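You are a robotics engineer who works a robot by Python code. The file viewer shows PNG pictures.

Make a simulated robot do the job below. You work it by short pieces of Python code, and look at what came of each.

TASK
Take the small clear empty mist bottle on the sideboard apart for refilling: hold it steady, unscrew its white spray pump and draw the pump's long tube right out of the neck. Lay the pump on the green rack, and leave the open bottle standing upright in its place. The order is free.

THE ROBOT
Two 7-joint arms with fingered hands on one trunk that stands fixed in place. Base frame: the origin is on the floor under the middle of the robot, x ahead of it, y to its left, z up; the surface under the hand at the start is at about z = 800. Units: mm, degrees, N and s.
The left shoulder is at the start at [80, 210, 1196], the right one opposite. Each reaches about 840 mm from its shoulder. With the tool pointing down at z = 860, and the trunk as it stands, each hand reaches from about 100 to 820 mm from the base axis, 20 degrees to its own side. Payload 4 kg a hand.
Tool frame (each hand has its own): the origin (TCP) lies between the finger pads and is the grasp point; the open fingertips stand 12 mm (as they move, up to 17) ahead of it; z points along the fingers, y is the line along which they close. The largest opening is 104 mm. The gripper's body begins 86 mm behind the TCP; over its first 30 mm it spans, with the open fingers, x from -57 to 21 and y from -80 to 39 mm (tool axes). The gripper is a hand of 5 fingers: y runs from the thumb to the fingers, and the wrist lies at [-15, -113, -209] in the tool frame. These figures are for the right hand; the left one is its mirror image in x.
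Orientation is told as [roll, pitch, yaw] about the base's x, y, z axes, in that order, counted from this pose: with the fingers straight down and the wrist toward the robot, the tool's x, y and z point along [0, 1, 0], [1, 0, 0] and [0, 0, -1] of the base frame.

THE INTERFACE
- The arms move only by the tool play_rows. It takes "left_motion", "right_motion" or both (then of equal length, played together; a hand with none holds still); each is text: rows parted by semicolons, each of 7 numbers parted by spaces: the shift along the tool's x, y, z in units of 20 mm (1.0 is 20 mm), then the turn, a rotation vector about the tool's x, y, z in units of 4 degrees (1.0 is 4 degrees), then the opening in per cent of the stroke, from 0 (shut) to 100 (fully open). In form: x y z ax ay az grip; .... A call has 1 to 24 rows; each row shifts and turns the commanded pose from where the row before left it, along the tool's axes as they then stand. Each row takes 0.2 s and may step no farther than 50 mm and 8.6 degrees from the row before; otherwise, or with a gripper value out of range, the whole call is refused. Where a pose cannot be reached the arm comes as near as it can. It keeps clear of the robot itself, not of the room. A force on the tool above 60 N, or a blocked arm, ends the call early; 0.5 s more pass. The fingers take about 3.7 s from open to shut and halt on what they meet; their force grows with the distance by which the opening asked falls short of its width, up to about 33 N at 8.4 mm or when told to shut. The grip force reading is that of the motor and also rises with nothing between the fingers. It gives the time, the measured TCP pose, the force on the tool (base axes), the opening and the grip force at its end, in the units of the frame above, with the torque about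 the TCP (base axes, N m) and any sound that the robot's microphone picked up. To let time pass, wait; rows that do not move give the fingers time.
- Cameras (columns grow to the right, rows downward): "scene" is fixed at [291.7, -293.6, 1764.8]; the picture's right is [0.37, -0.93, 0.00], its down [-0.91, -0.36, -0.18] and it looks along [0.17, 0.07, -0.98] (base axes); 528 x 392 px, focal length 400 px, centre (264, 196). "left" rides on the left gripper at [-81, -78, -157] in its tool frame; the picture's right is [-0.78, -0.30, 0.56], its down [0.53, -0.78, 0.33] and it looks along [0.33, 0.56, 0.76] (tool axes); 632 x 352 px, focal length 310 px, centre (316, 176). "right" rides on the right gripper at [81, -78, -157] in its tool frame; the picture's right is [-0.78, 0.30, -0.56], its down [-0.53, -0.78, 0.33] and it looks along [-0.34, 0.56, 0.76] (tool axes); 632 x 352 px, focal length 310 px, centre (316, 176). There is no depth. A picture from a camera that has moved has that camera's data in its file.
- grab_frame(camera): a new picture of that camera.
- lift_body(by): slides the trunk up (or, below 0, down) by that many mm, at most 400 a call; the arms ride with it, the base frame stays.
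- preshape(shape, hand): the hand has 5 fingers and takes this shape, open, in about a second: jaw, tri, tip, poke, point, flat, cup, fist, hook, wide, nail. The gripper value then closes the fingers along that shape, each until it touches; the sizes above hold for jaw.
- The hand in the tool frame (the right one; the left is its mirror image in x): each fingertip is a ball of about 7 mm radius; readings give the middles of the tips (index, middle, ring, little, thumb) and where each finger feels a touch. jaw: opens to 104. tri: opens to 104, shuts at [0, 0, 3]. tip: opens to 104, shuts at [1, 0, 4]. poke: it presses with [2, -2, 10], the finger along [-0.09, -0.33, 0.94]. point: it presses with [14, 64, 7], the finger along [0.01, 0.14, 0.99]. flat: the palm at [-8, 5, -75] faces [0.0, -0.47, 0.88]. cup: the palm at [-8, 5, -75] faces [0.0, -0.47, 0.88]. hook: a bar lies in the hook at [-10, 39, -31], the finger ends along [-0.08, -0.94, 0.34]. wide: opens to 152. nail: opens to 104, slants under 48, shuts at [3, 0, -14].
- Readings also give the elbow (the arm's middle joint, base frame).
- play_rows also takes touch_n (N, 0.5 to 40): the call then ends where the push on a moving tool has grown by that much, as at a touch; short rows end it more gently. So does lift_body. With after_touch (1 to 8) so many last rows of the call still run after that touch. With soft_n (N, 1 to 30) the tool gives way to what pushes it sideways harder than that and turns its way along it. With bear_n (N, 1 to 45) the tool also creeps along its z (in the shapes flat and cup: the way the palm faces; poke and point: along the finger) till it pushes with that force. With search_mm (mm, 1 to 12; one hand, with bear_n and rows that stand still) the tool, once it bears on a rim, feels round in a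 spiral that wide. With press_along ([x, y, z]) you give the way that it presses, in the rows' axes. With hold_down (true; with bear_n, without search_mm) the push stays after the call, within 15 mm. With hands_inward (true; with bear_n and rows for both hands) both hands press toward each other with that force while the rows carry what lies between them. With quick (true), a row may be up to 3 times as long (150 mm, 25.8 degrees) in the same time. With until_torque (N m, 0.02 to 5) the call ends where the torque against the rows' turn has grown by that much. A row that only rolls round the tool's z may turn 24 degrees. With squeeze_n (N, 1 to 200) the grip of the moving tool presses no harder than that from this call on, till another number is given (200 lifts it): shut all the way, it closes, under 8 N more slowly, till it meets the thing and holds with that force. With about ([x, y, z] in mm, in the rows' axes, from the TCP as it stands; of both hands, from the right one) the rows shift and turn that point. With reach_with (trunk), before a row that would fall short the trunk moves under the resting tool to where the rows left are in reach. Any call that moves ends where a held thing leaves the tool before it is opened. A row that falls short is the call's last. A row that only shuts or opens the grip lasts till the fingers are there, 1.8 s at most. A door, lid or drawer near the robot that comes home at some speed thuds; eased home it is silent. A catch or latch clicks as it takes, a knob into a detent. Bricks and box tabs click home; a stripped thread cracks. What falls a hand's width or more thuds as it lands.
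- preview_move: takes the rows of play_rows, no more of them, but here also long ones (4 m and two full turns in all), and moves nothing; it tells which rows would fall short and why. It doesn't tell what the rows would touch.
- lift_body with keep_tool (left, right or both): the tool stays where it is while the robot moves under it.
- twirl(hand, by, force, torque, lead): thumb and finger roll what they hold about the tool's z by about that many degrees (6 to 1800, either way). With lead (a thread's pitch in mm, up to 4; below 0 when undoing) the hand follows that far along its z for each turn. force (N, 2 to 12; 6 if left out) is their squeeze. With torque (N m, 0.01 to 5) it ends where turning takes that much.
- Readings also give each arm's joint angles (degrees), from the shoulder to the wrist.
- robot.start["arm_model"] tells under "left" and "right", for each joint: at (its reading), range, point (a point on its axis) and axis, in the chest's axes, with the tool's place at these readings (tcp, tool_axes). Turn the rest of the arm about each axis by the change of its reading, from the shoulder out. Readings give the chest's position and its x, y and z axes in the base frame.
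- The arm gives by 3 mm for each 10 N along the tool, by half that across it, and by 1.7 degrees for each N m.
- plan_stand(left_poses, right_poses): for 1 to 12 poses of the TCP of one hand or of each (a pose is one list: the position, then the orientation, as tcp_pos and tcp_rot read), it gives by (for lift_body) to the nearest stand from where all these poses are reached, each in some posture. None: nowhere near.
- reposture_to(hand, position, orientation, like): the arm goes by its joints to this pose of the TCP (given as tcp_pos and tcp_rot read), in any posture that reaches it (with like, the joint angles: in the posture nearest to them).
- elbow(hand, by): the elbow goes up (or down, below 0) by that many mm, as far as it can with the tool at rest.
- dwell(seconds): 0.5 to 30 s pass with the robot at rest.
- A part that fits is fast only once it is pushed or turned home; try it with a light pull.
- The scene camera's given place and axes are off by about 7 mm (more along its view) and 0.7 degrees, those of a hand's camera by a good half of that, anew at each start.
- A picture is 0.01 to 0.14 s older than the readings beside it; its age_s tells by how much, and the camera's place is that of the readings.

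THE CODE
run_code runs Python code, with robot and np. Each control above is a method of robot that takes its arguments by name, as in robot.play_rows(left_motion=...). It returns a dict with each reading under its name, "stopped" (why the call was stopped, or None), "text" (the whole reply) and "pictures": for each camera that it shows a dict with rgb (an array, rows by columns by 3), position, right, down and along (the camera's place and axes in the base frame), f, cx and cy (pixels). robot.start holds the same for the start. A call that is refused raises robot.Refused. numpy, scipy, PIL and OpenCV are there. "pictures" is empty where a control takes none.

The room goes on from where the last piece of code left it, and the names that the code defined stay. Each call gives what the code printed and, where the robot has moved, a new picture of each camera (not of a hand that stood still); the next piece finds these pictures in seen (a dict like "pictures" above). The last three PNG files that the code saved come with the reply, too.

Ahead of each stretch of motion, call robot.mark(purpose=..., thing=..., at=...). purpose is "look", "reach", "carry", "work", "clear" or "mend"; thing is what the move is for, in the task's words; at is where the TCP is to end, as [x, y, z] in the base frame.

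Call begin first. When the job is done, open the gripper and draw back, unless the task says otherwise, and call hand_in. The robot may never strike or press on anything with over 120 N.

Request:
begin()

```text
The code runs in /workdir/runs/start0.
time: 0.0
left_tcp_pos: [581.6, -42.6, 1168.5]
left_tcp_rot: [0.1, 0.1, 0.0]
left_contact_force: [0.0, -0.2, 0.3]
left_ft_torque: [0.01, 0.02, -0.02]
left_gripper_width: 103.9
left_gripper_force: 0.1
left_shape: jaw
left_fingertips: [[-5.3, 58.5, 3.1], [11.7, 58.8, 3.9], [28.0, 60.2, -0.2], [43.7, 57.0, -19.4], [-0.8, -58.5, 2.6]]
left_joint angles: [-18.5, 82.9, -23.1, 64.0, 6.7, -111.8, 33.0]
left_elbow: [362.0, 124.1, 1137.9]
right_tcp_pos: [288.4, -435.9, 1064.2]
right_tcp_rot: [0.1, 0.1, 0.0]
right_contact_force: [-0.1, -0.7, 0.7]
right_ft_torque: [0.0, -0.02, -0.03]
right_gripper_width: 103.7
right_gripper_force: 0.1
right_shape: jaw
right_fingertips: [[6.2, 57.1, 2.8], [-11.3, 59.4, 3.7], [-27.8, 58.9, 0.0], [-43.2, 56.0, -19.1], [0.2, -59.1, 1.5]]
right_joint angles: [97.6, 54.2, -32.5, 119.4, 75.8, -115.3, -5.9]
right_elbow: [37.7, -442.1, 1006.3]
trunk travel left (down, up): [-571.0, 269.0]
chest position: [3.3, -2.0, 1196.3]
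chest axes: [[1.0, -0.0002, -0.0022], [0.0002, 1.0, 0.0016], [0.0022, -0.0016, 1.0]]
at 0 s; pictures: scene, right, left
```

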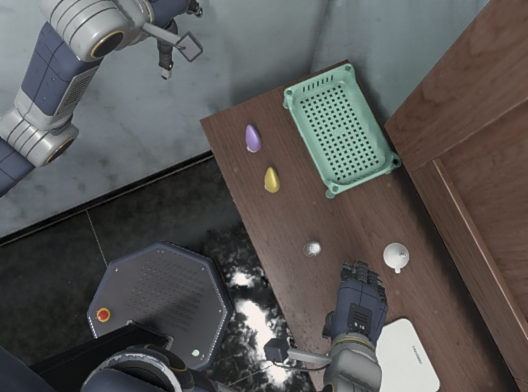

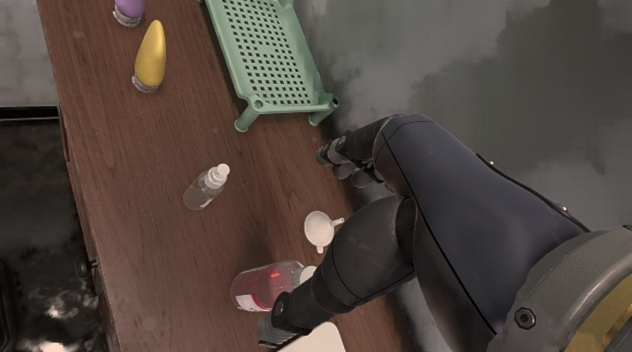

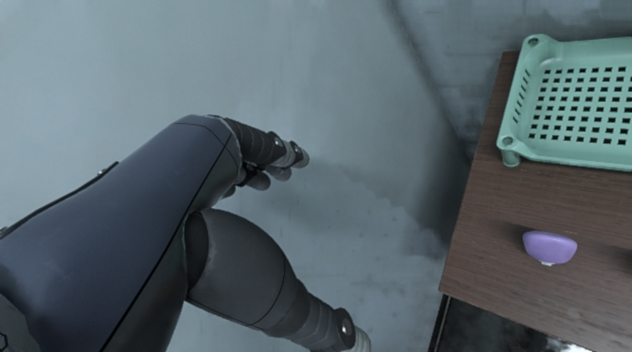

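```python
from PIL import Image
import json
P=robot.start['pictures']
for k,p in P.items():
    print(k,{a:(np.round(b,4).tolist() if a!='rgb' else b.shape) for a,b in p.items()})
    im=Image.fromarray(p['rgb']); im.resize((im.width*3,im.height*3),Image.LANCZOS).save(f'{k}0.png')
print(robot.start['arm_model'])
print([k for k in robot.start])
```

```text
scene {'position': [291.7, -293.6, 1764.8], 'right': [0.3667, -0.9304, 0.0], 'down': [-0.9149, -0.3606, -0.1813], 'along': [0.1687, 0.0665, -0.9834], 'f': 400.3, 'cx': 264.0, 'cy': 196.0, 'age_s': 0.097, 'rgb': (392, 528, 3)}
right {'position': [211.0, -353.2, 1222.0], 'right': [0.2979, -0.7763, 0.5555], 'down': [-0.7767, -0.5355, -0.3318], 'along': [0.5551, -0.3326, -0.7625], 'f': 310.4, 'cx': 316.0, 'cy': 176.0, 'age_s': 0.029, 'rgb': (352, 632, 3)}
left {'position': [504.2, -123.6, 1325.9], 'right': [-0.2977, -0.7754, -0.5568], 'down': [-0.7771, 0.5357, -0.3305], 'along': [0.5546, 0.3342, -0.762], 'f': 310.4, 'cx': 316.0, 'cy': 176.0, 'age_s': 0.033, 'rgb': (352, 632, 3)}
{'left': {'at': [-18.49, 82.9, -23.12, 63.97, 6.67, -111.78, 32.98], 'range': [[-107.0, 107.0], [-66.0, 124.0], [-147.0, 147.0], [2.0, 147.0], [-164.0, 164.0], [-115.0, 115.0], [-172.0, 172.0]], 'point': [[77.3, 212.0, 69.9], [77.4, 211.9, -0.1], [162.1, 183.6, -11.0], [360.2, 125.6, -54.7], [381.2, 79.3, 29.2], [462.0, -23.5, 185.8], [504.3, -23.6, 130.0]], 'axis': [[-0.0022, 0.0016, 1.0], [-0.3171, -0.9484, 0.0008], [-0.9414, 0.3149, 0.1211], [-0.3368, -0.8574, -0.389], [-0.3963, 0.5039, -0.7675], [-0.4338, -0.8395, -0.3272], [-0.6044, 0.0018, 0.7967]], 'slides': [False, False, False, False, False, False, False], 'tcp': [576.1, -39.0, -23.0], 'tool_axes': [[0.0002, 1.0, -0.0022], [1.0, -0.0002, 0.0032], [0.0032, -0.0022, -1.0]]}, 'right': {'at':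 [97.62, 54.18, -32.52, 119.45, 75.84, -115.31, -5.93], 'range': [[-107.0, 107.0], [-66.0, 124.0], [-147.0, 147.0], [2.0, 147.0], [-164.0, 164.0], [-115.0, 115.0], [-172.0, 172.0]], 'point': [[77.3, -208.0, 70.6], [77.4, -208.1, 0.6], [67.8, -280.5, -52.0], [36.2, -438.3, -188.4], [77.4, -427.6, -100.1], [170.9, -446.2, 80.3], [213.2, -446.4, 24.6]], 'axis': [[0.0022, -0.0016, -1.0], [-0.9912, 0.1327, -0.0024], [-0.1063, -0.8046, -0.5842], [-0.8784, -0.1993, 0.4344], [0.458, -0.0915, 0.8842], [-0.0826, -0.9948, -0.0602], [0.6044, -0.002, -0.7967]], 'slides': [False, False, False, False, False, False, False], 'tcp': [285.0, -431.7, -128.6], 'tool_axes': [[0.0003, 1.0, -0.0023], [1.0, -0.0002, 0.0032], [0.0032, -0.0023, -1.0]]}}
['stopped', 'text', 'time', 'left_tcp_pos', 'left_tcp_rot', 'left_contact_force', 'left_ft_torque', 'left_gripper_width', 'left_gripper_force', 'left_shape', 'left_fingertips', 'left_joint angles', 'left_elbow', 'right_tcp_pos', 'right_tcp_rot', 'right_contact_force', 'right_ft_torque', 'right_gripper_width', 'right_gripper_force', 'right_shape', 'right_fingertips', 'right_joint angles', 'right_elbow', 'trunk travel left (down, up)', 'chest position', 'chest axes', 'pictures', 'arm_model']
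at 0 s; pictures: scene0.png, right0.png, left0.png
```

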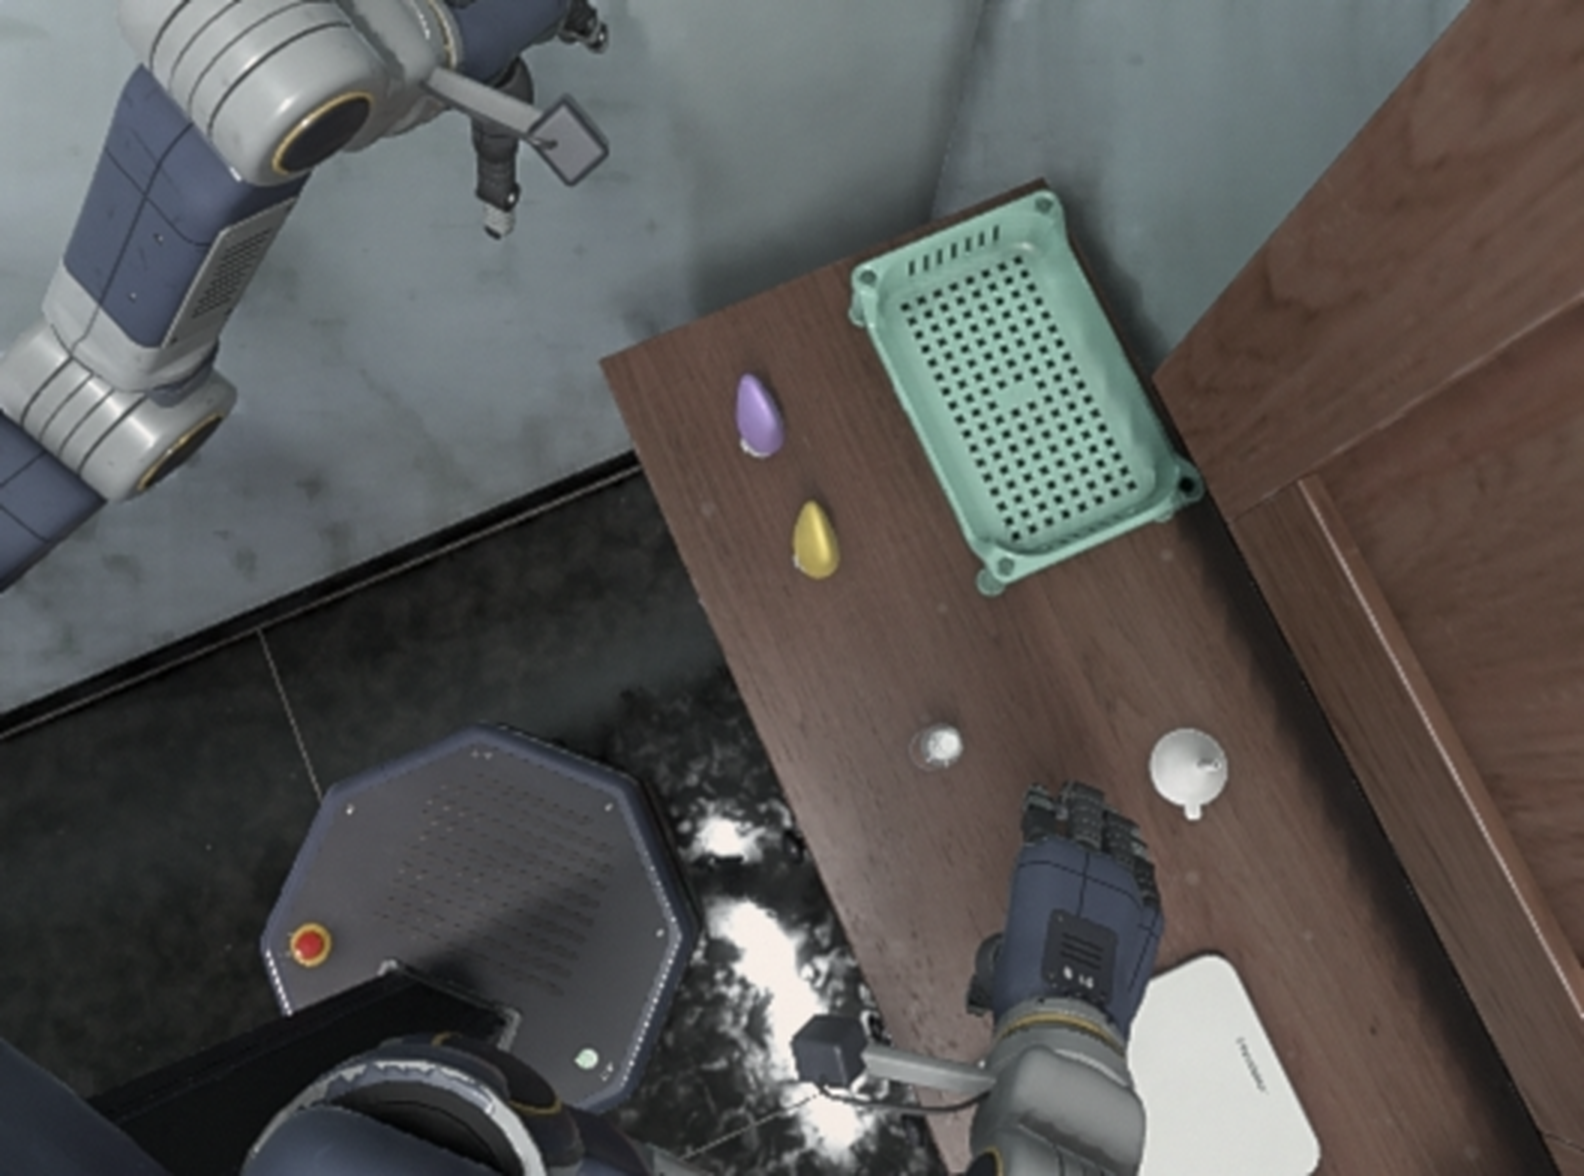

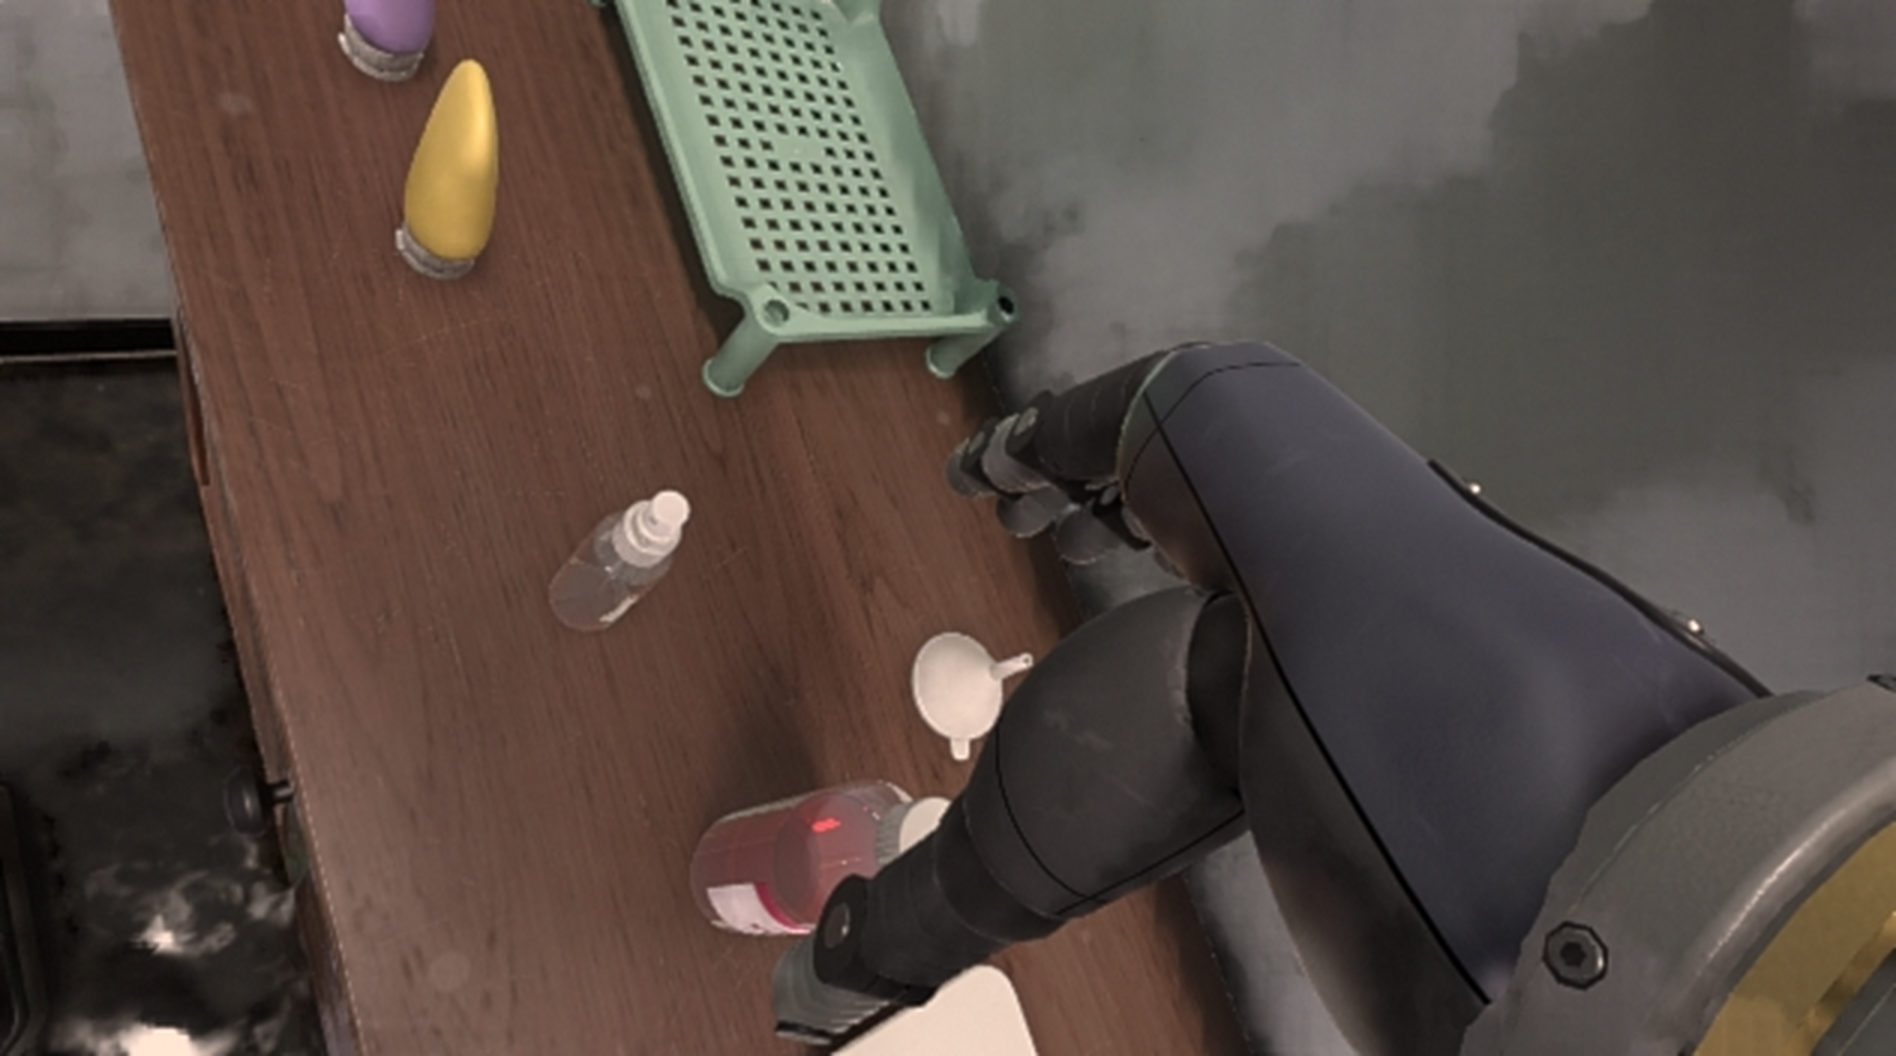

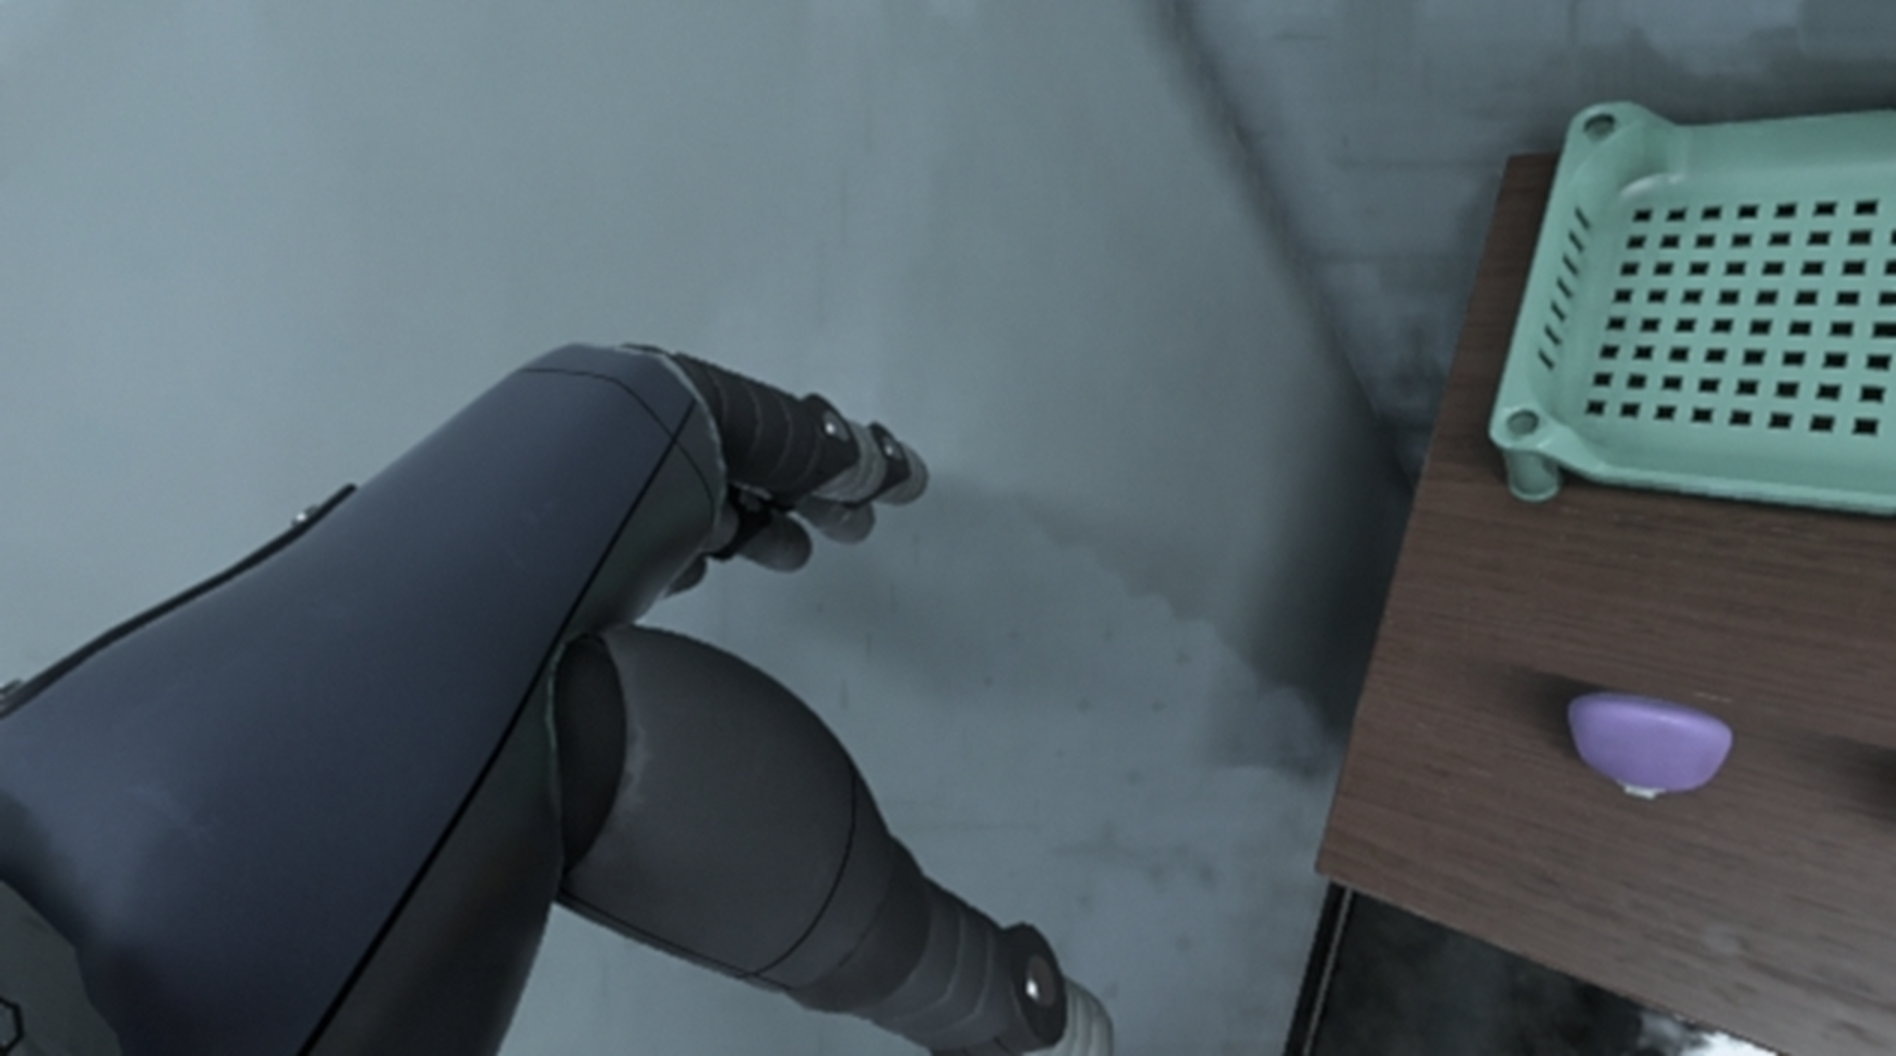

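```python
from scipy.spatial.transform import Rotation as Rot
from PIL import ImageDraw
def ray(p,u,v):
    d=np.array(p['along'])+np.array(p['right'])*(u-p['cx'])/p['f']+np.array(p['down'])*(v-p['cy'])/p['f']
    return np.array(p['position'],float),d/np.linalg.norm(d)
def onz(p,u,v,z):
    o,d=ray(p,u,v); return o+d*(z-o[2])/d[2]
def proj(p,X):
    r=np.array(X,float)-np.array(p['position']); z=r@np.array(p['along'])
    return np.array([p['cx']+p['f']*(r@np.array(p['right']))/z,p['cy']+p['f']*(r@np.array(p['down']))/z]).T
def tri(*obs):
    A=np.zeros((3,3));b=np.zeros(3);rs=[]
    for p,u,v in obs:
        o,d=ray(p,u,v);M=np.eye(3)-np.outer(d,d);A+=M;b+=M@o;rs.append((o,M))
    X=np.linalg.solve(A,b)
    return X.round(1),[round(float(np.linalg.norm(M@(X-o))),1) for o,M in rs]
def crop(p,box,s,name,grid=10):
    im=Image.fromarray(p['rgb']).crop(box); im=im.resize((im.width*s,im.height*s),Image.BICUBIC)
    d=ImageDraw.Draw(im)
    if grid:
        for u in range((box[0]//grid+1)*grid,box[2],grid):
            d.line([((u-box[0])*s,0),((u-box[0])*s,8)],fill='yellow'); d.text(((u-box[0])*s+2,8),str(u),fill='yellow')
        for v in range((box[1]//grid+1)*grid,box[3],grid):
            d.line([(0,(v-box[1])*s),(8,(v-box[1])*s)],fill='yellow'); d.text((10,(v-box[1])*s-4),str(v),fill='yellow')
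    if name: im.save(name)
    return im
S,Rr,L=P['scene'],P['right'],P['left']
crop(S,(290,225,340,275),18,'a.png',5)
crop(Rr,(170,150,245,220),14,'b.png',5)
print('pump top',tri((S,943/3,743/3),(Rr,671/3,508/3)))
print('rack hole near',tri((S,1005/3,566/3),(Rr,775/3,311/3)))
print('rack hole 2',tri((S,1187/3,486/3),(Rr,1006/3,303/3)))
print('rack hole 3',tri((S,868/3,277/3),(L,1522/3,422/3)))
print('rack hole 4',tri((S,1044/3,204/3),(L,1599/3,125/3)))
print('rack foot',tri((S,990/3,582/3),(Rr,722/3,380/3)))
print('corner',tri((S,600/3,360/3),(L,1316/3,870/3)))
print('corner2',tri((S,1043/3,178/3),(L,1508/3,156/3)))
print('funnel tip',tri((S,1216/3,764/3),(Rr,1027/3,660/3)))
print('yellow top',tri((S,815/3,520/3),(Rr,472/3,80/3)))
for n,(p,u,v) in dict(bottle=(Rr,590,592),red=(Rr,750,878),yellow=(Rr,437,245),purple=(Rr,382,50),edge1=(Rr,110,0),edge2=(Rr,360,1050),e3=(S,600,360),e4=(S,945,1170),fun=(Rr,957,686),funs=(S,1188,767),scale=(S,1215,955),scale2=(S,1320,1150),back=(Rr,1250,1050),bs=(S,933,748)).items():
    print(n,onz(p,u/3,v/3,800).round(0))
```

```text
pump top (array([ 373.7, -379.7,  911.7]), [3.9, 3.9])
rack hole near (array([ 522.9, -380.4,  860.5]), [2.0, 2.0])
rack hole 2 (array([ 633.4, -490.5,  862.8]), [2.2, 2.2])
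rack hole 3 (array([ 680.3, -202.1,  916.5]), [0.1, 0.1])
rack hole 4 (array([ 789.2, -306.3,  907.1]), [1.2, 1.2])
rack foot (array([ 525.2, -381.2,  783.9]), [2.6, 2.6])
corner (array([568.1, -22.7, 846.9]), [3.9, 3.9])
corner2 (array([ 852. , -298.6,  837.8]), [0.6, 0.6])
funnel tip (array([ 438.2, -579.1,  855.4]), [2.4, 2.4])
yellow top (array([ 495.5, -233.5,  896.2]), [1.7, 1.7])
bottle [ 375. -383.  800.]
red [ 295. -508.  800.]
yellow [ 485. -241.  800.]
purple [ 562. -165.  800.]
edge1 [497. -90. 800.]
edge2 [ 189. -400.  800.]
e3 [580.  -5. 800.]
e4 [  86. -498.  800.]
fun [ 432. -577.  800.]
funs [ 438. -574.  800.]
scale [ 309. -639.  800.]
scale2 [ 203. -755.  800.]
back [ 330. -839.  800.]
bs [ 378. -381.  800.]
at 0 s; pictures: a.png, b.png
```

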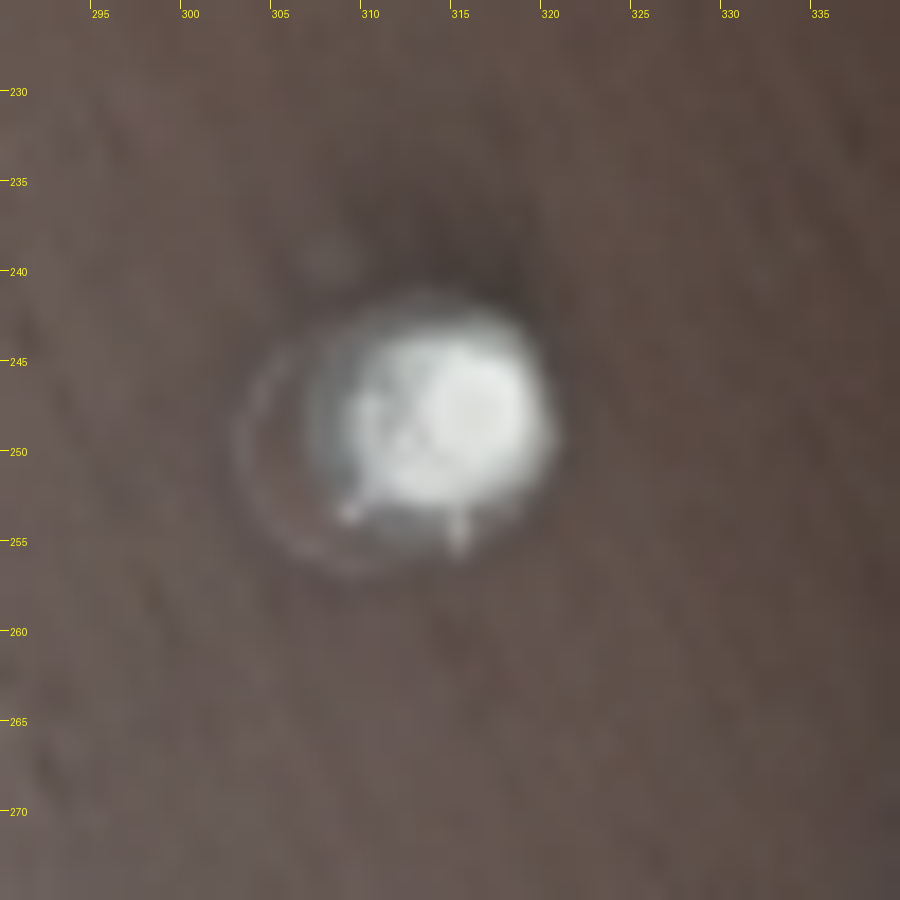

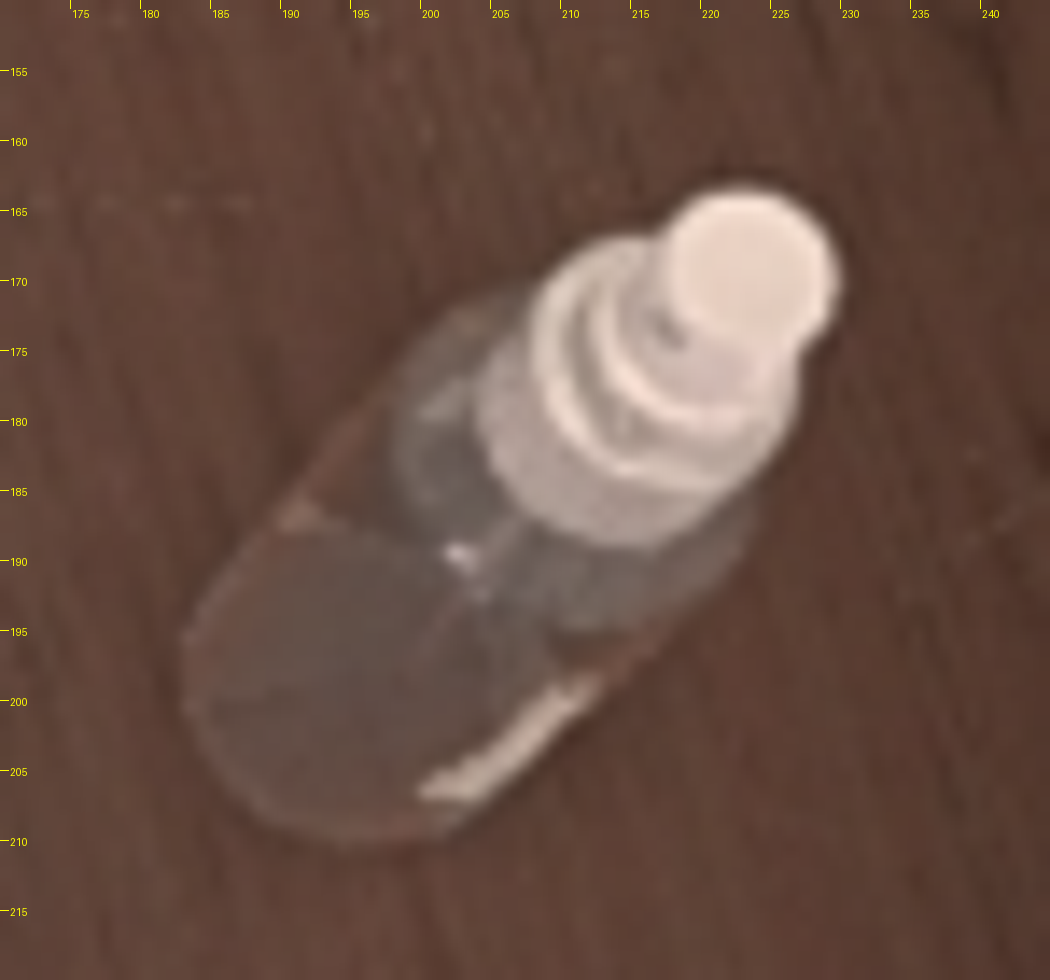

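```python
R0=np.array([[0,1,0],[1,0,0],[0,0,-1]],float).T
def Rof(rpy): return Rot.from_euler('xyz',rpy,degrees=True).as_matrix()@R0
def rpy(R): return Rot.from_matrix(R@R0.T).as_euler('xyz',degrees=True)
def onaxis(p,u,v,xy):
    o,d=ray(p,u,v); t=((np.array(xy)-o[:2])@d[:2])/(d[:2]@d[:2]); X=o+t*d
    return X.round(1),round(float((X-o)@np.array(p['along'])/p['f']),3)
b0=onz(Rr,195.7,198.3,800);print(b0)
for n,(u,v) in dict(top=(223.6,169.5),collartop=(217.5,175.7),collarbot=(214,179.7),shoulder=(210.8,182.7),base=(195.7,198.3)).items(): print(n,onaxis(Rr,u,v,b0[:2]))
def Rleft(az,tilt):
    a=np.array([np.cos(np.radians(az)),np.sin(np.radians(az)),0]);Z=np.array([0,0,1.]);t=np.radians(tilt)
    z=a*np.cos(t)-Z*np.sin(t); y=np.cross(Z,a); return np.array([np.cross(y,z),y,z]).T
for az in(-70,-80,-90,-100):
  for tilt in (20,30):
    r=robot.plan_stand(left_poses=[[375,-383,846]+rpy(Rleft(az,tilt)).tolist()]); print(az,tilt,r['text'])
for yaw in (30,45,60,75,90):
    r=robot.plan_stand(right_poses=[[375,-383,878,0,0,yaw],[375,-383,980,0,0,yaw]]); print(yaw,r['text'])
crop(Rr,(190,0,350,140),7,'a.png',10)
crop(L,(480,20,632,180),7,'b.png',10)
crop(S,(270,50,410,210),7,'c.png',10)
```

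```text
[ 372.71876284 -382.77854082  800.        ]
top (array([ 372.6, -383.4,  913.7]), 1.079)
collartop (array([ 372.6, -383.2,  893.2]), 1.129)
collarbot (array([ 372.6, -383.5,  879.7]), 1.162)
shoulder (array([ 372.6, -383.2,  868. ]), 1.191)
base (array([ 372.7, -382.8,  800. ]), 1.358)
-70 20 by: -200.0
-70 30 by: -200.0
-80 20 by: -100.0
-80 30 by: -100.0
-90 20 by: -100.0
-90 30 by: -100.0
-100 20 by: -100.0
-100 30 by: -100.0
30 by: 0.0
45 by: 0.0
60 by: 0.0
75 by: 0.0
90 by: 0.0
at 0 s; pictures: scene, a.png, b.png, c.png
```

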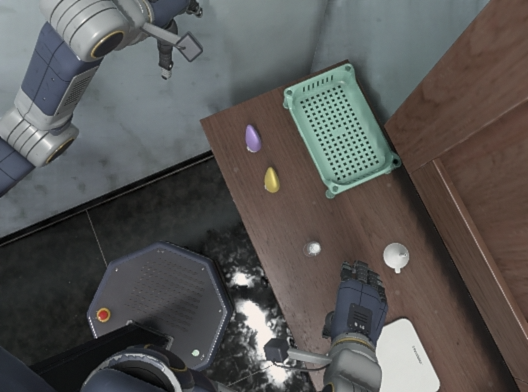

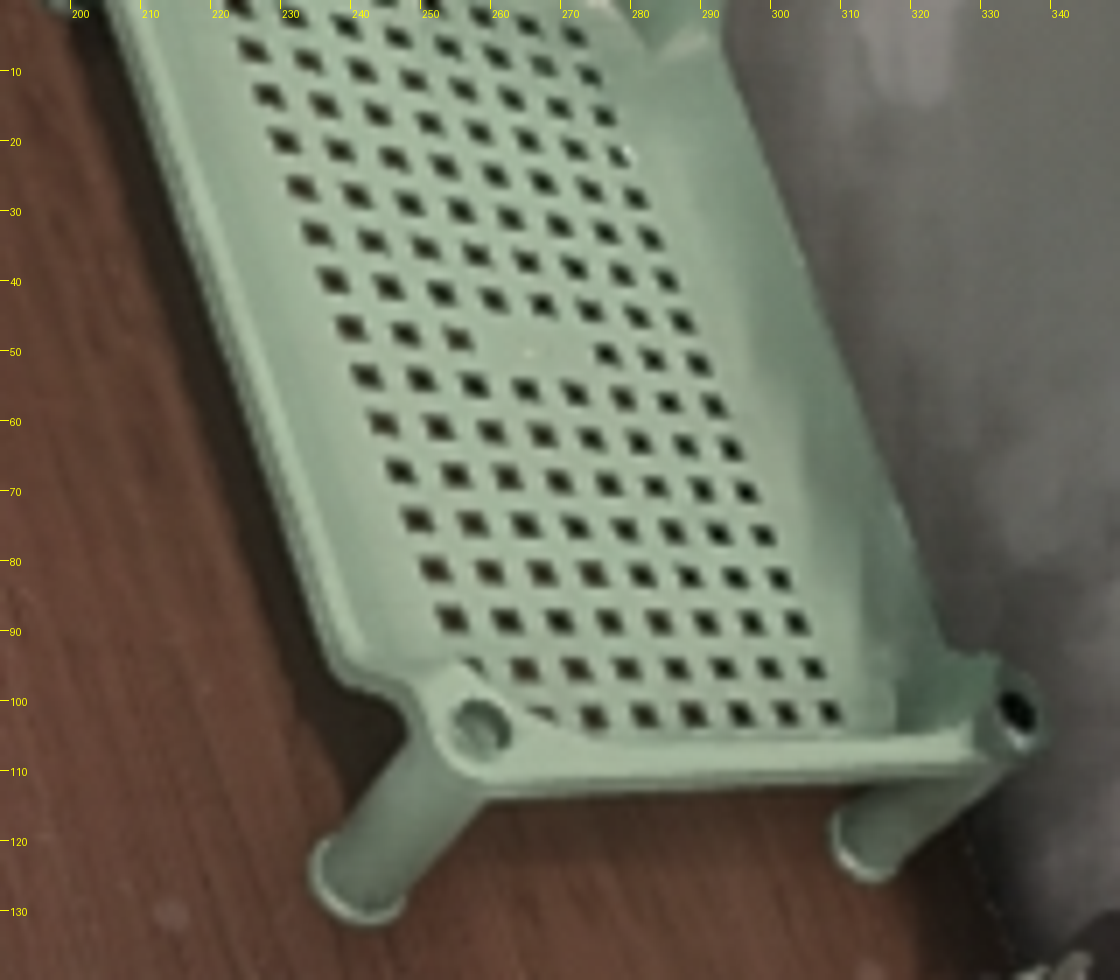

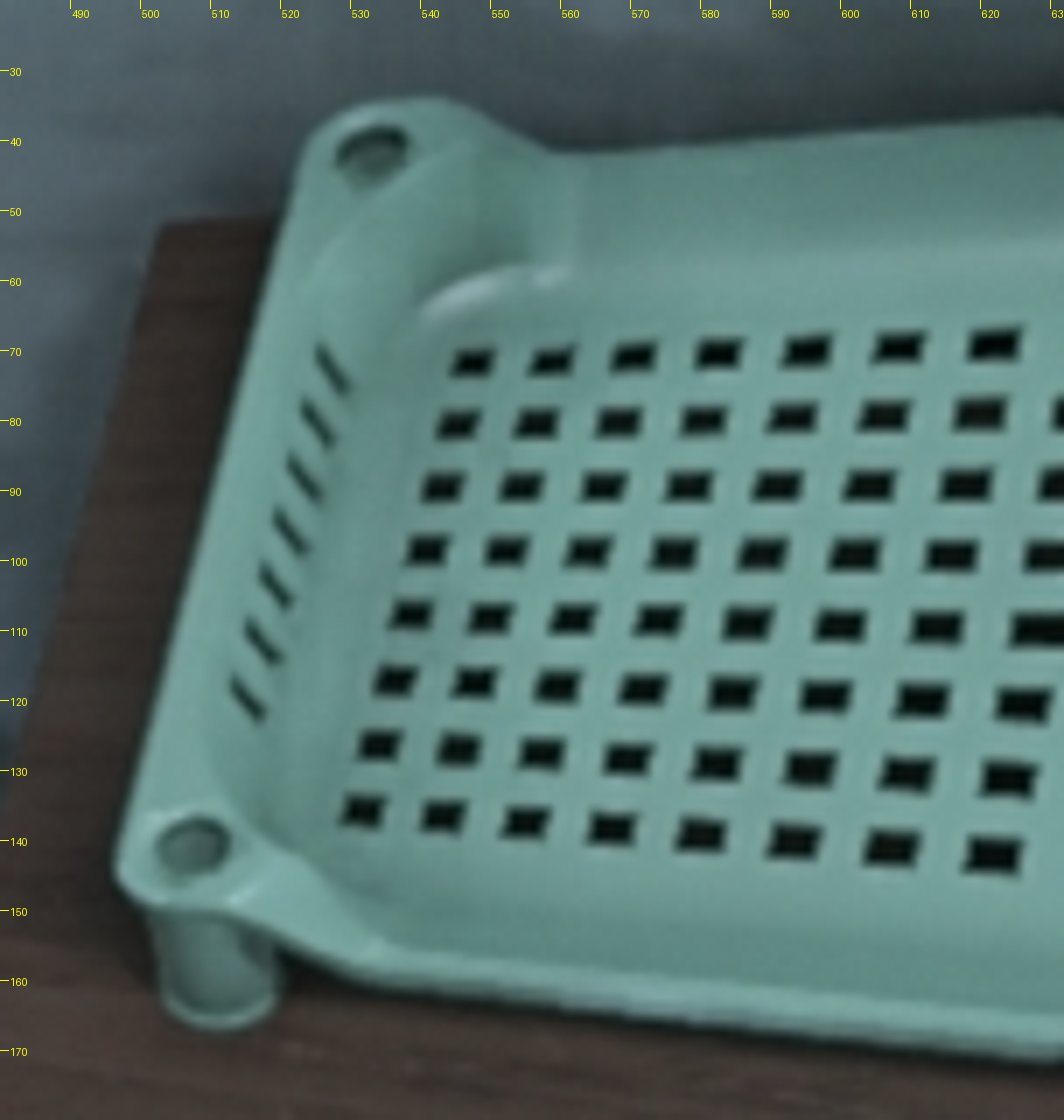

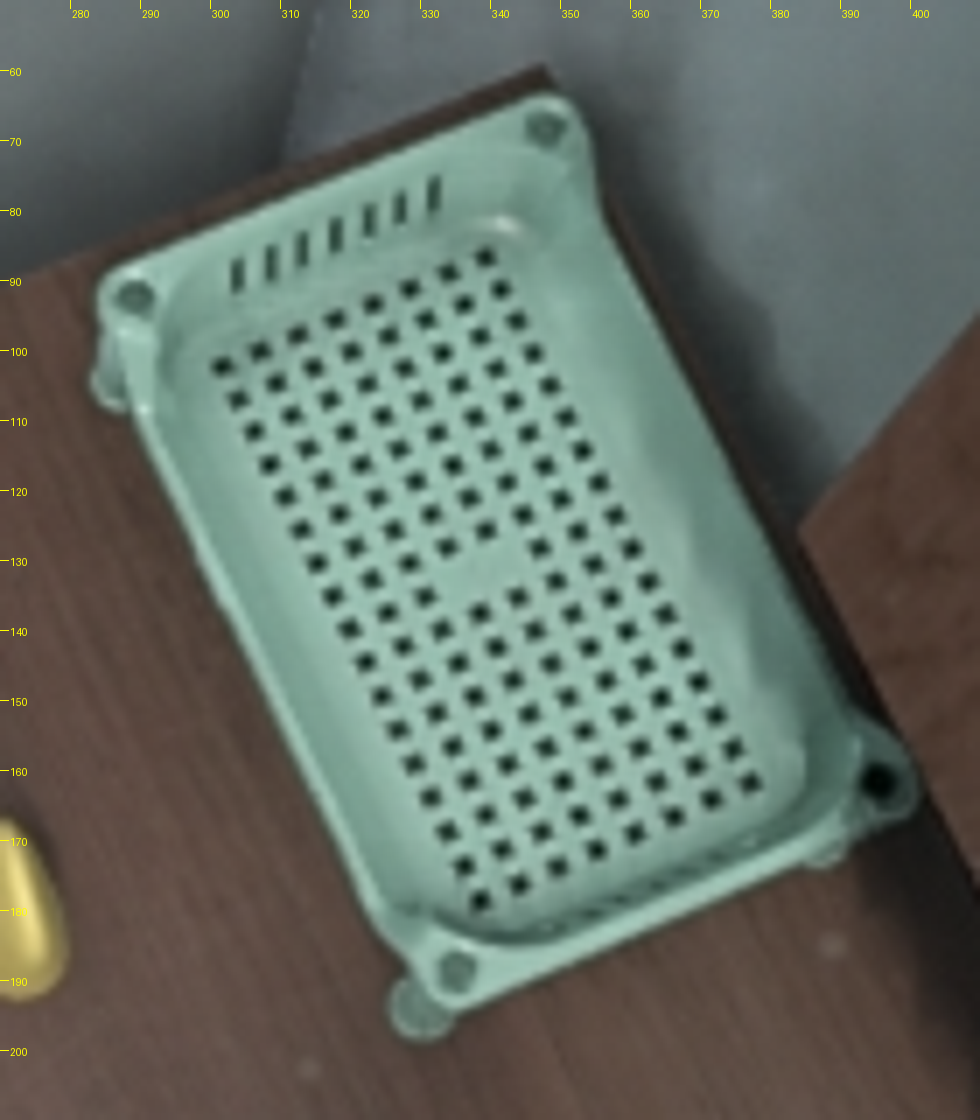

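```python
from scipy.optimize import least_squares
AM=robot.start['arm_model']; CH=np.array(robot.start['chest position']); CA=np.array(robot.start['chest axes']).T
def fk(h,q,dz=0):
    m=AM[h];R=np.eye(3);t=np.zeros(3);pts=[]
    for i in range(7):
        p=np.array(m['point'][i]);a=np.array(m['axis'][i]);pts.append(R@p+t)
        Ri=Rot.from_rotvec(a/np.linalg.norm(a)*np.radians(q[i]-m['at'][i])).as_matrix()
        t=R@(p-Ri@p)+t;R=R@Ri
    c=CH+[0,0,dz]
    return CA@(R@np.array(m['tcp'])+t)+c,CA@R@np.array(m['tool_axes']).T,[CA@p+c for p in pts]
def ik(h,pos,R,q0,dz=0,w=0.02):
    lo,hi=np.array(AM[h]['range']).T;mid=(lo+hi)/2
    def f(q):
        p,Rq,_=fk(h,q,dz)
        return np.r_[p-pos,np.degrees(Rot.from_matrix(Rq@R.T).as_rotvec())*4,w*(q-q0),1.5*((q-mid)/(hi-mid))**6]
    s=least_squares(f,np.clip(q0,lo+.1,hi-.1),bounds=(lo,hi),max_nfev=60)
    return s.x,np.linalg.norm(s.fun[:6])
for h in('left','right'): print(fk(h,AM[h]['at'])[0])
B=np.array([373,-383.])
for dz in(0,-50,-100):
  for az,tilt in((-80,30),(-90,30),(-100,30),(-110,30),(-90,40)):
    q,e=ik('left',np.r_[B,848],Rleft(az,tilt),np.array(AM['left']['at']),dz); pts=fk('left',q,dz)[2]
    print(dz,az,tilt,q.round(0),round(e,1),pts[3].round(0),pts[5].round(0))
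for dz in(0,-50,-100):
  for yaw in (30,60,90):
   for z in(886,990):
    q,e=ik('right',np.r_[B,z],Rof([0,0,yaw]),np.array(AM['right']['at']),dz); pts=fk('right',q,dz)[2]
    print(dz,yaw,z,q.round(0),round(e,1),pts[3].round(0),pts[5].round(0))
```

```text
[ 579.3416   -41.07842 1171.97018]
[ 287.93074 -433.55124 1066.38228]
0 -80 30 [-54.  37. -34.  53. -41. -44. 143.] 0.0 [188.  81. 947.] [ 229. -217.  940.]
0 -90 30 [-55.  33. -21.  56. -34. -31. 122.] 0.0 [172.  93. 935.] [ 260. -194.  940.]
0 -100 30 [-57.  32.  -8.  56.  -7. -22.  83.] 0.0 [161.  92. 932.] [ 294. -177.  940.]
0 -110 30 [-47.  35. -18.  53.  29. -21.  50.] 0.0 [191.  99. 939.] [ 331. -167.  940.]
0 -90 40 [-53.  38. -28.  56. -23. -43. 111.] 0.0 [191.  79. 949.] [ 260. -213.  971.]
-50 -80 30 [-53.  38. -33.  61. -35. -50. 133.] 0.0 [193.  79. 900.] [ 229. -217.  940.]
-50 -90 30 [-53.  35. -23.  64. -25. -38. 113.] 0.0 [181.  91. 889.] [ 260. -194.  940.]
-50 -100 30 [-52.  34. -15.  64.  -4. -31.  85.] 0.0 [177.  94. 886.] [ 294. -178.  940.]
-50 -110 30 [-47.  36. -17.  61.  23. -30.  57.] 0.0 [195.  97. 892.] [ 331. -167.  940.]
-50 -90 40 [-52.  40. -28.  63. -18. -50. 106.] 0.0 [200.  74. 906.] [ 260. -213.  971.]
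-100 -80 30 [-53.  41. -32.  67. -29. -56. 126.] 0.0 [200.  71. 858.] [ 229. -217.  940.]
-100 -90 30 [-51.  37. -25.  70. -19. -46. 108.] 0.0 [192.  84. 847.] [ 260. -194.  940.]
-100 -100 30 [-50.  37. -18.  70.  -2. -39.  85.] 0.0 [191.  88. 844.] [ 294. -178.  940.]
-100 -110 30 [-47.  38. -17.  67.  20. -38.  61.] 0.0 [203.  90. 849.] [ 331. -167.  940.]
-100 -90 40 [-51.  44. -28.  68. -14. -57. 101.] 0.0 [209.  64. 867.] [ 260. -213.  971.]
0 30 886 [ 90.  27. -51. 106.  56. -99. -49.] 0.0 [  64. -336.  924.] [ 282. -453. 1095.]
0 30 990 [  90.   50.  -52.  109.   76. -100.  -29.] 0.0 [  64. -431.  993.] [ 282. -453. 1199.]
0 60 886 [  90.   44.  -62.   92.   78. -100.  -69.] 0.0 [  65. -413.  975.] [ 329. -489. 1095.]
0 60 990 [  87.   60.  -58.   96.   94. -103.  -56.] 0.0 [  76. -466. 1039.] [ 329. -489. 1199.]
0 90 886 [  82.   58.  -72.   81.   93. -104.  -92.] 0.0 [  96. -462. 1033.] [ 388. -496. 1095.]
0 90 990 [  81.   72.  -68.   84.  108. -107.  -82.] 0.0 [ 105. -493. 1098.] [ 388. -496. 1199.]
-50 30 886 [  91.   38.  -53.  108.   66. -100.  -38.] 0.0 [  61. -385.  903.] [ 282. -453. 1095.]
-50 30 990 [  89.   60.  -49.  108.   85. -101.  -23.] 0.0 [  71. -464.  986.] [ 282. -453. 1199.]
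-50 60 886 [  89.   52.  -61.   95.   86. -101.  -62.] 0.0 [  69. -440.  953.] [ 329. -489. 1095.]
-50 60 990 [  86.   68.  -55.   95.  101. -104.  -51.] 0.0 [  84. -485. 1025.] [ 329. -489. 1199.]
-50 90 886 [  82.   65.  -71.   83.  100. -105.  -87.] 0.0 [  99. -479. 1013.] [ 388. -496. 1095.]
-50 90 990 [  81.   79.  -66.   83.  115. -109.  -79.] 0.0 [ 111. -503. 1084.] [ 388. -496. 1199.]
-100 30 886 [  90.   49.  -52.  109.   75. -100.  -30.] 0.0 [  64. -428.  890.] [ 282. -453. 1095.]
-100 30 990 [  88.   70.  -46.  105.   93. -101.  -18.] 0.0 [  78. -488.  981.] [ 282. -453. 1199.]
-100 60 886 [  87.   60.  -58.   96.   93. -102.  -56.] 0.0 [  75. -464.  936.] [ 329. -489. 1095.]
-100 60 990 [  85.   77.  -52.   92.  108. -105.  -47.] 0.0 [  92. -499. 1015.] [ 329. -489. 1199.]
-100 90 886 [  81.   72.  -69.   84.  107. -107.  -82.] 0.0 [ 104. -492.  995.] [ 388. -496. 1095.]
-100 90 990 [  80.   87.  -64.   80.  122. -111.  -76.] 0.0 [ 116. -508. 1071.] [ 388. -496. 1199.]
at 0 s; pictures: none, as the robot has not moved
```

```python
from scipy.spatial.transform import Slerp
from scipy.interpolate import PchipInterpolator
ST=dict(robot.start)
def cur(h): return np.array(ST[h+'_tcp_pos'],float),Rof(ST[h+'_tcp_rot'])
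def upd(r,show=True):
    ST.update({k:v for k,v in r.items() if k!='pictures'})
    if show: print(r['text'])
    return r
def rows_from(p0,Ra,poses):
    out=[];p,R=p0,Ra
    for pn,Rn,g in poses:
        d=R.T@(np.array(pn)-p)/20; a=np.degrees(Rot.from_matrix(R.T@Rn).as_rotvec())/4
        out.append(' '.join(f'{v:.4f}' for v in np.r_[d,a])+f' {g:.1f}'); p,R=np.array(pn,float),Rn
    return '; '.join(out)
def path(keys):
    # keys: (row index, position, R, grip)
    t=[k[0] for k in keys]; f=PchipInterpolator(t,np.array([k[1] for k in keys],float)); s=Slerp(t,Rot.from_matrix([k[2] for k in keys]))
    return [(f(i),s(i).as_matrix(),float(np.interp(i,t,[k[3] for k in keys]))) for i in range(1,t[-1]+1)]
def ang(A,B_): return np.degrees(Rot.from_matrix(A.T@B_).magnitude())
pl,Rl=cur('left');pr,Rr_=cur('right')
for az,tilt in((-90,30),(-100,30),(-110,30),(-100,40)):
    Rg=Rleft(az,tilt);print(az,tilt,ang(Rl,Rg))
    pre=np.r_[B,848]-Rg[:,2]*70+[-10,0,20]
    ps=path([(0,pl,Rl,100),(18,pre,Rg,70),(22,np.r_[B,848],Rg,70)])
    print(robot.preview_move(left_motion=rows_from(pl,Rl,ps))['text'])
```

```text
-90 30 60.10007542284694
every row is in reach
left fingertips at the last pose, as now bent (base frame): [[430.0, -388.0, 854.0], [431.0, -380.0, 838.0], [432.0, -368.0, 826.0], [429.0, -345.0, 822.0], [313.0, -384.0, 849.0]]
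-100 30 60.84097412142998
every row is in reach
left fingertips at the last pose, as now bent (base frame): [[427.0, -398.0, 854.0], [430.0, -390.0, 839.0], [433.0, -379.0, 826.0], [434.0, -355.0, 822.0], [313.0, -373.0, 849.0]]
-110 30 63.02765063695021
every row is in reach
left fingertips at the last pose, as now bent (base frame): [[424.0, -407.0, 854.0], [428.0, -400.0, 839.0], [433.0, -389.0, 826.0], [438.0, -366.0, 822.0], [316.0, -363.0, 849.0]]
-100 40 51.01654204616177
every row is in reach
left fingertips at the last pose, as now bent (base frame): [[428.0, -399.0, 853.0], [431.0, -389.0, 839.0], [434.0, -375.0, 829.0], [435.0, -351.0, 830.0], [313.0, -374.0, 849.0]]
at 0 s; pictures: scene
```

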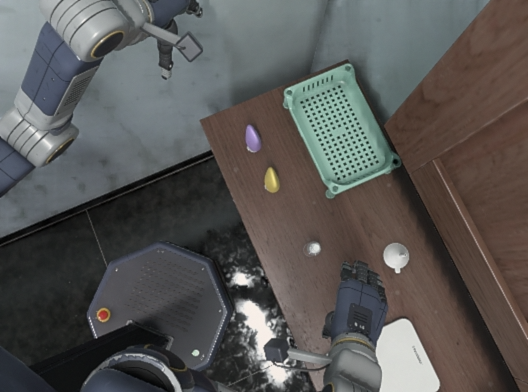

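```python
robot.mark(purpose='reach',thing='white spray pump',at=[373,-383,887])
r=upd(robot.preshape(shape='tip',hand='right'))
```

```text
time: 0.9
left_tcp_pos: [581.2, -42.3, 1168.8]
left_tcp_rot: [0.1, 0.1, 0.0]
left_contact_force: [-0.3, 0.5, 0.5]
left_ft_torque: [-0.02, -0.01, -0.02]
left_gripper_width: 103.9
left_gripper_force: 0.0
left_shape: jaw
left_fingertips: [[-5.3, 58.5, 3.1], [11.7, 58.8, 3.9], [28.0, 60.2, -0.2], [43.7, 57.0, -19.4], [-0.8, -58.5, 2.6]]
left_joint angles: [-18.5, 83.0, -23.1, 64.0, 6.7, -111.9, 32.9]
left_elbow: [363.8, 124.5, 1141.0]
right_tcp_pos: [288.6, -435.7, 1064.6]
right_tcp_rot: [0.1, 0.1, 0.0]
right_contact_force: [-0.3, 0.0, -0.2]
right_ft_torque: [-0.03, 0.0, 0.01]
right_gripper_width: 98.2
right_gripper_force: 0.0
right_shape: tip
right_fingertips: [[-0.2, 57.6, 2.5], [-8.7, -4.3, -41.6], [-25.9, -6.7, -53.2], [-36.3, -9.5, -54.4], [0.2, -59.1, 1.5]]
right_joint angles: [97.5, 54.3, -32.5, 119.4, 75.9, -115.4, -5.8]
right_elbow: [39.9, -438.8, 1005.4]
trunk travel left (down, up): [-571.0, 269.0]
chest position: [3.2, -2.0, 1196.3]
chest axes: [[1.0, 0.0, -0.0021], [0.0, 1.0, 0.0016], [0.0021, -0.0016, 1.0]]
at 1 s; pictures: scene, right
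```

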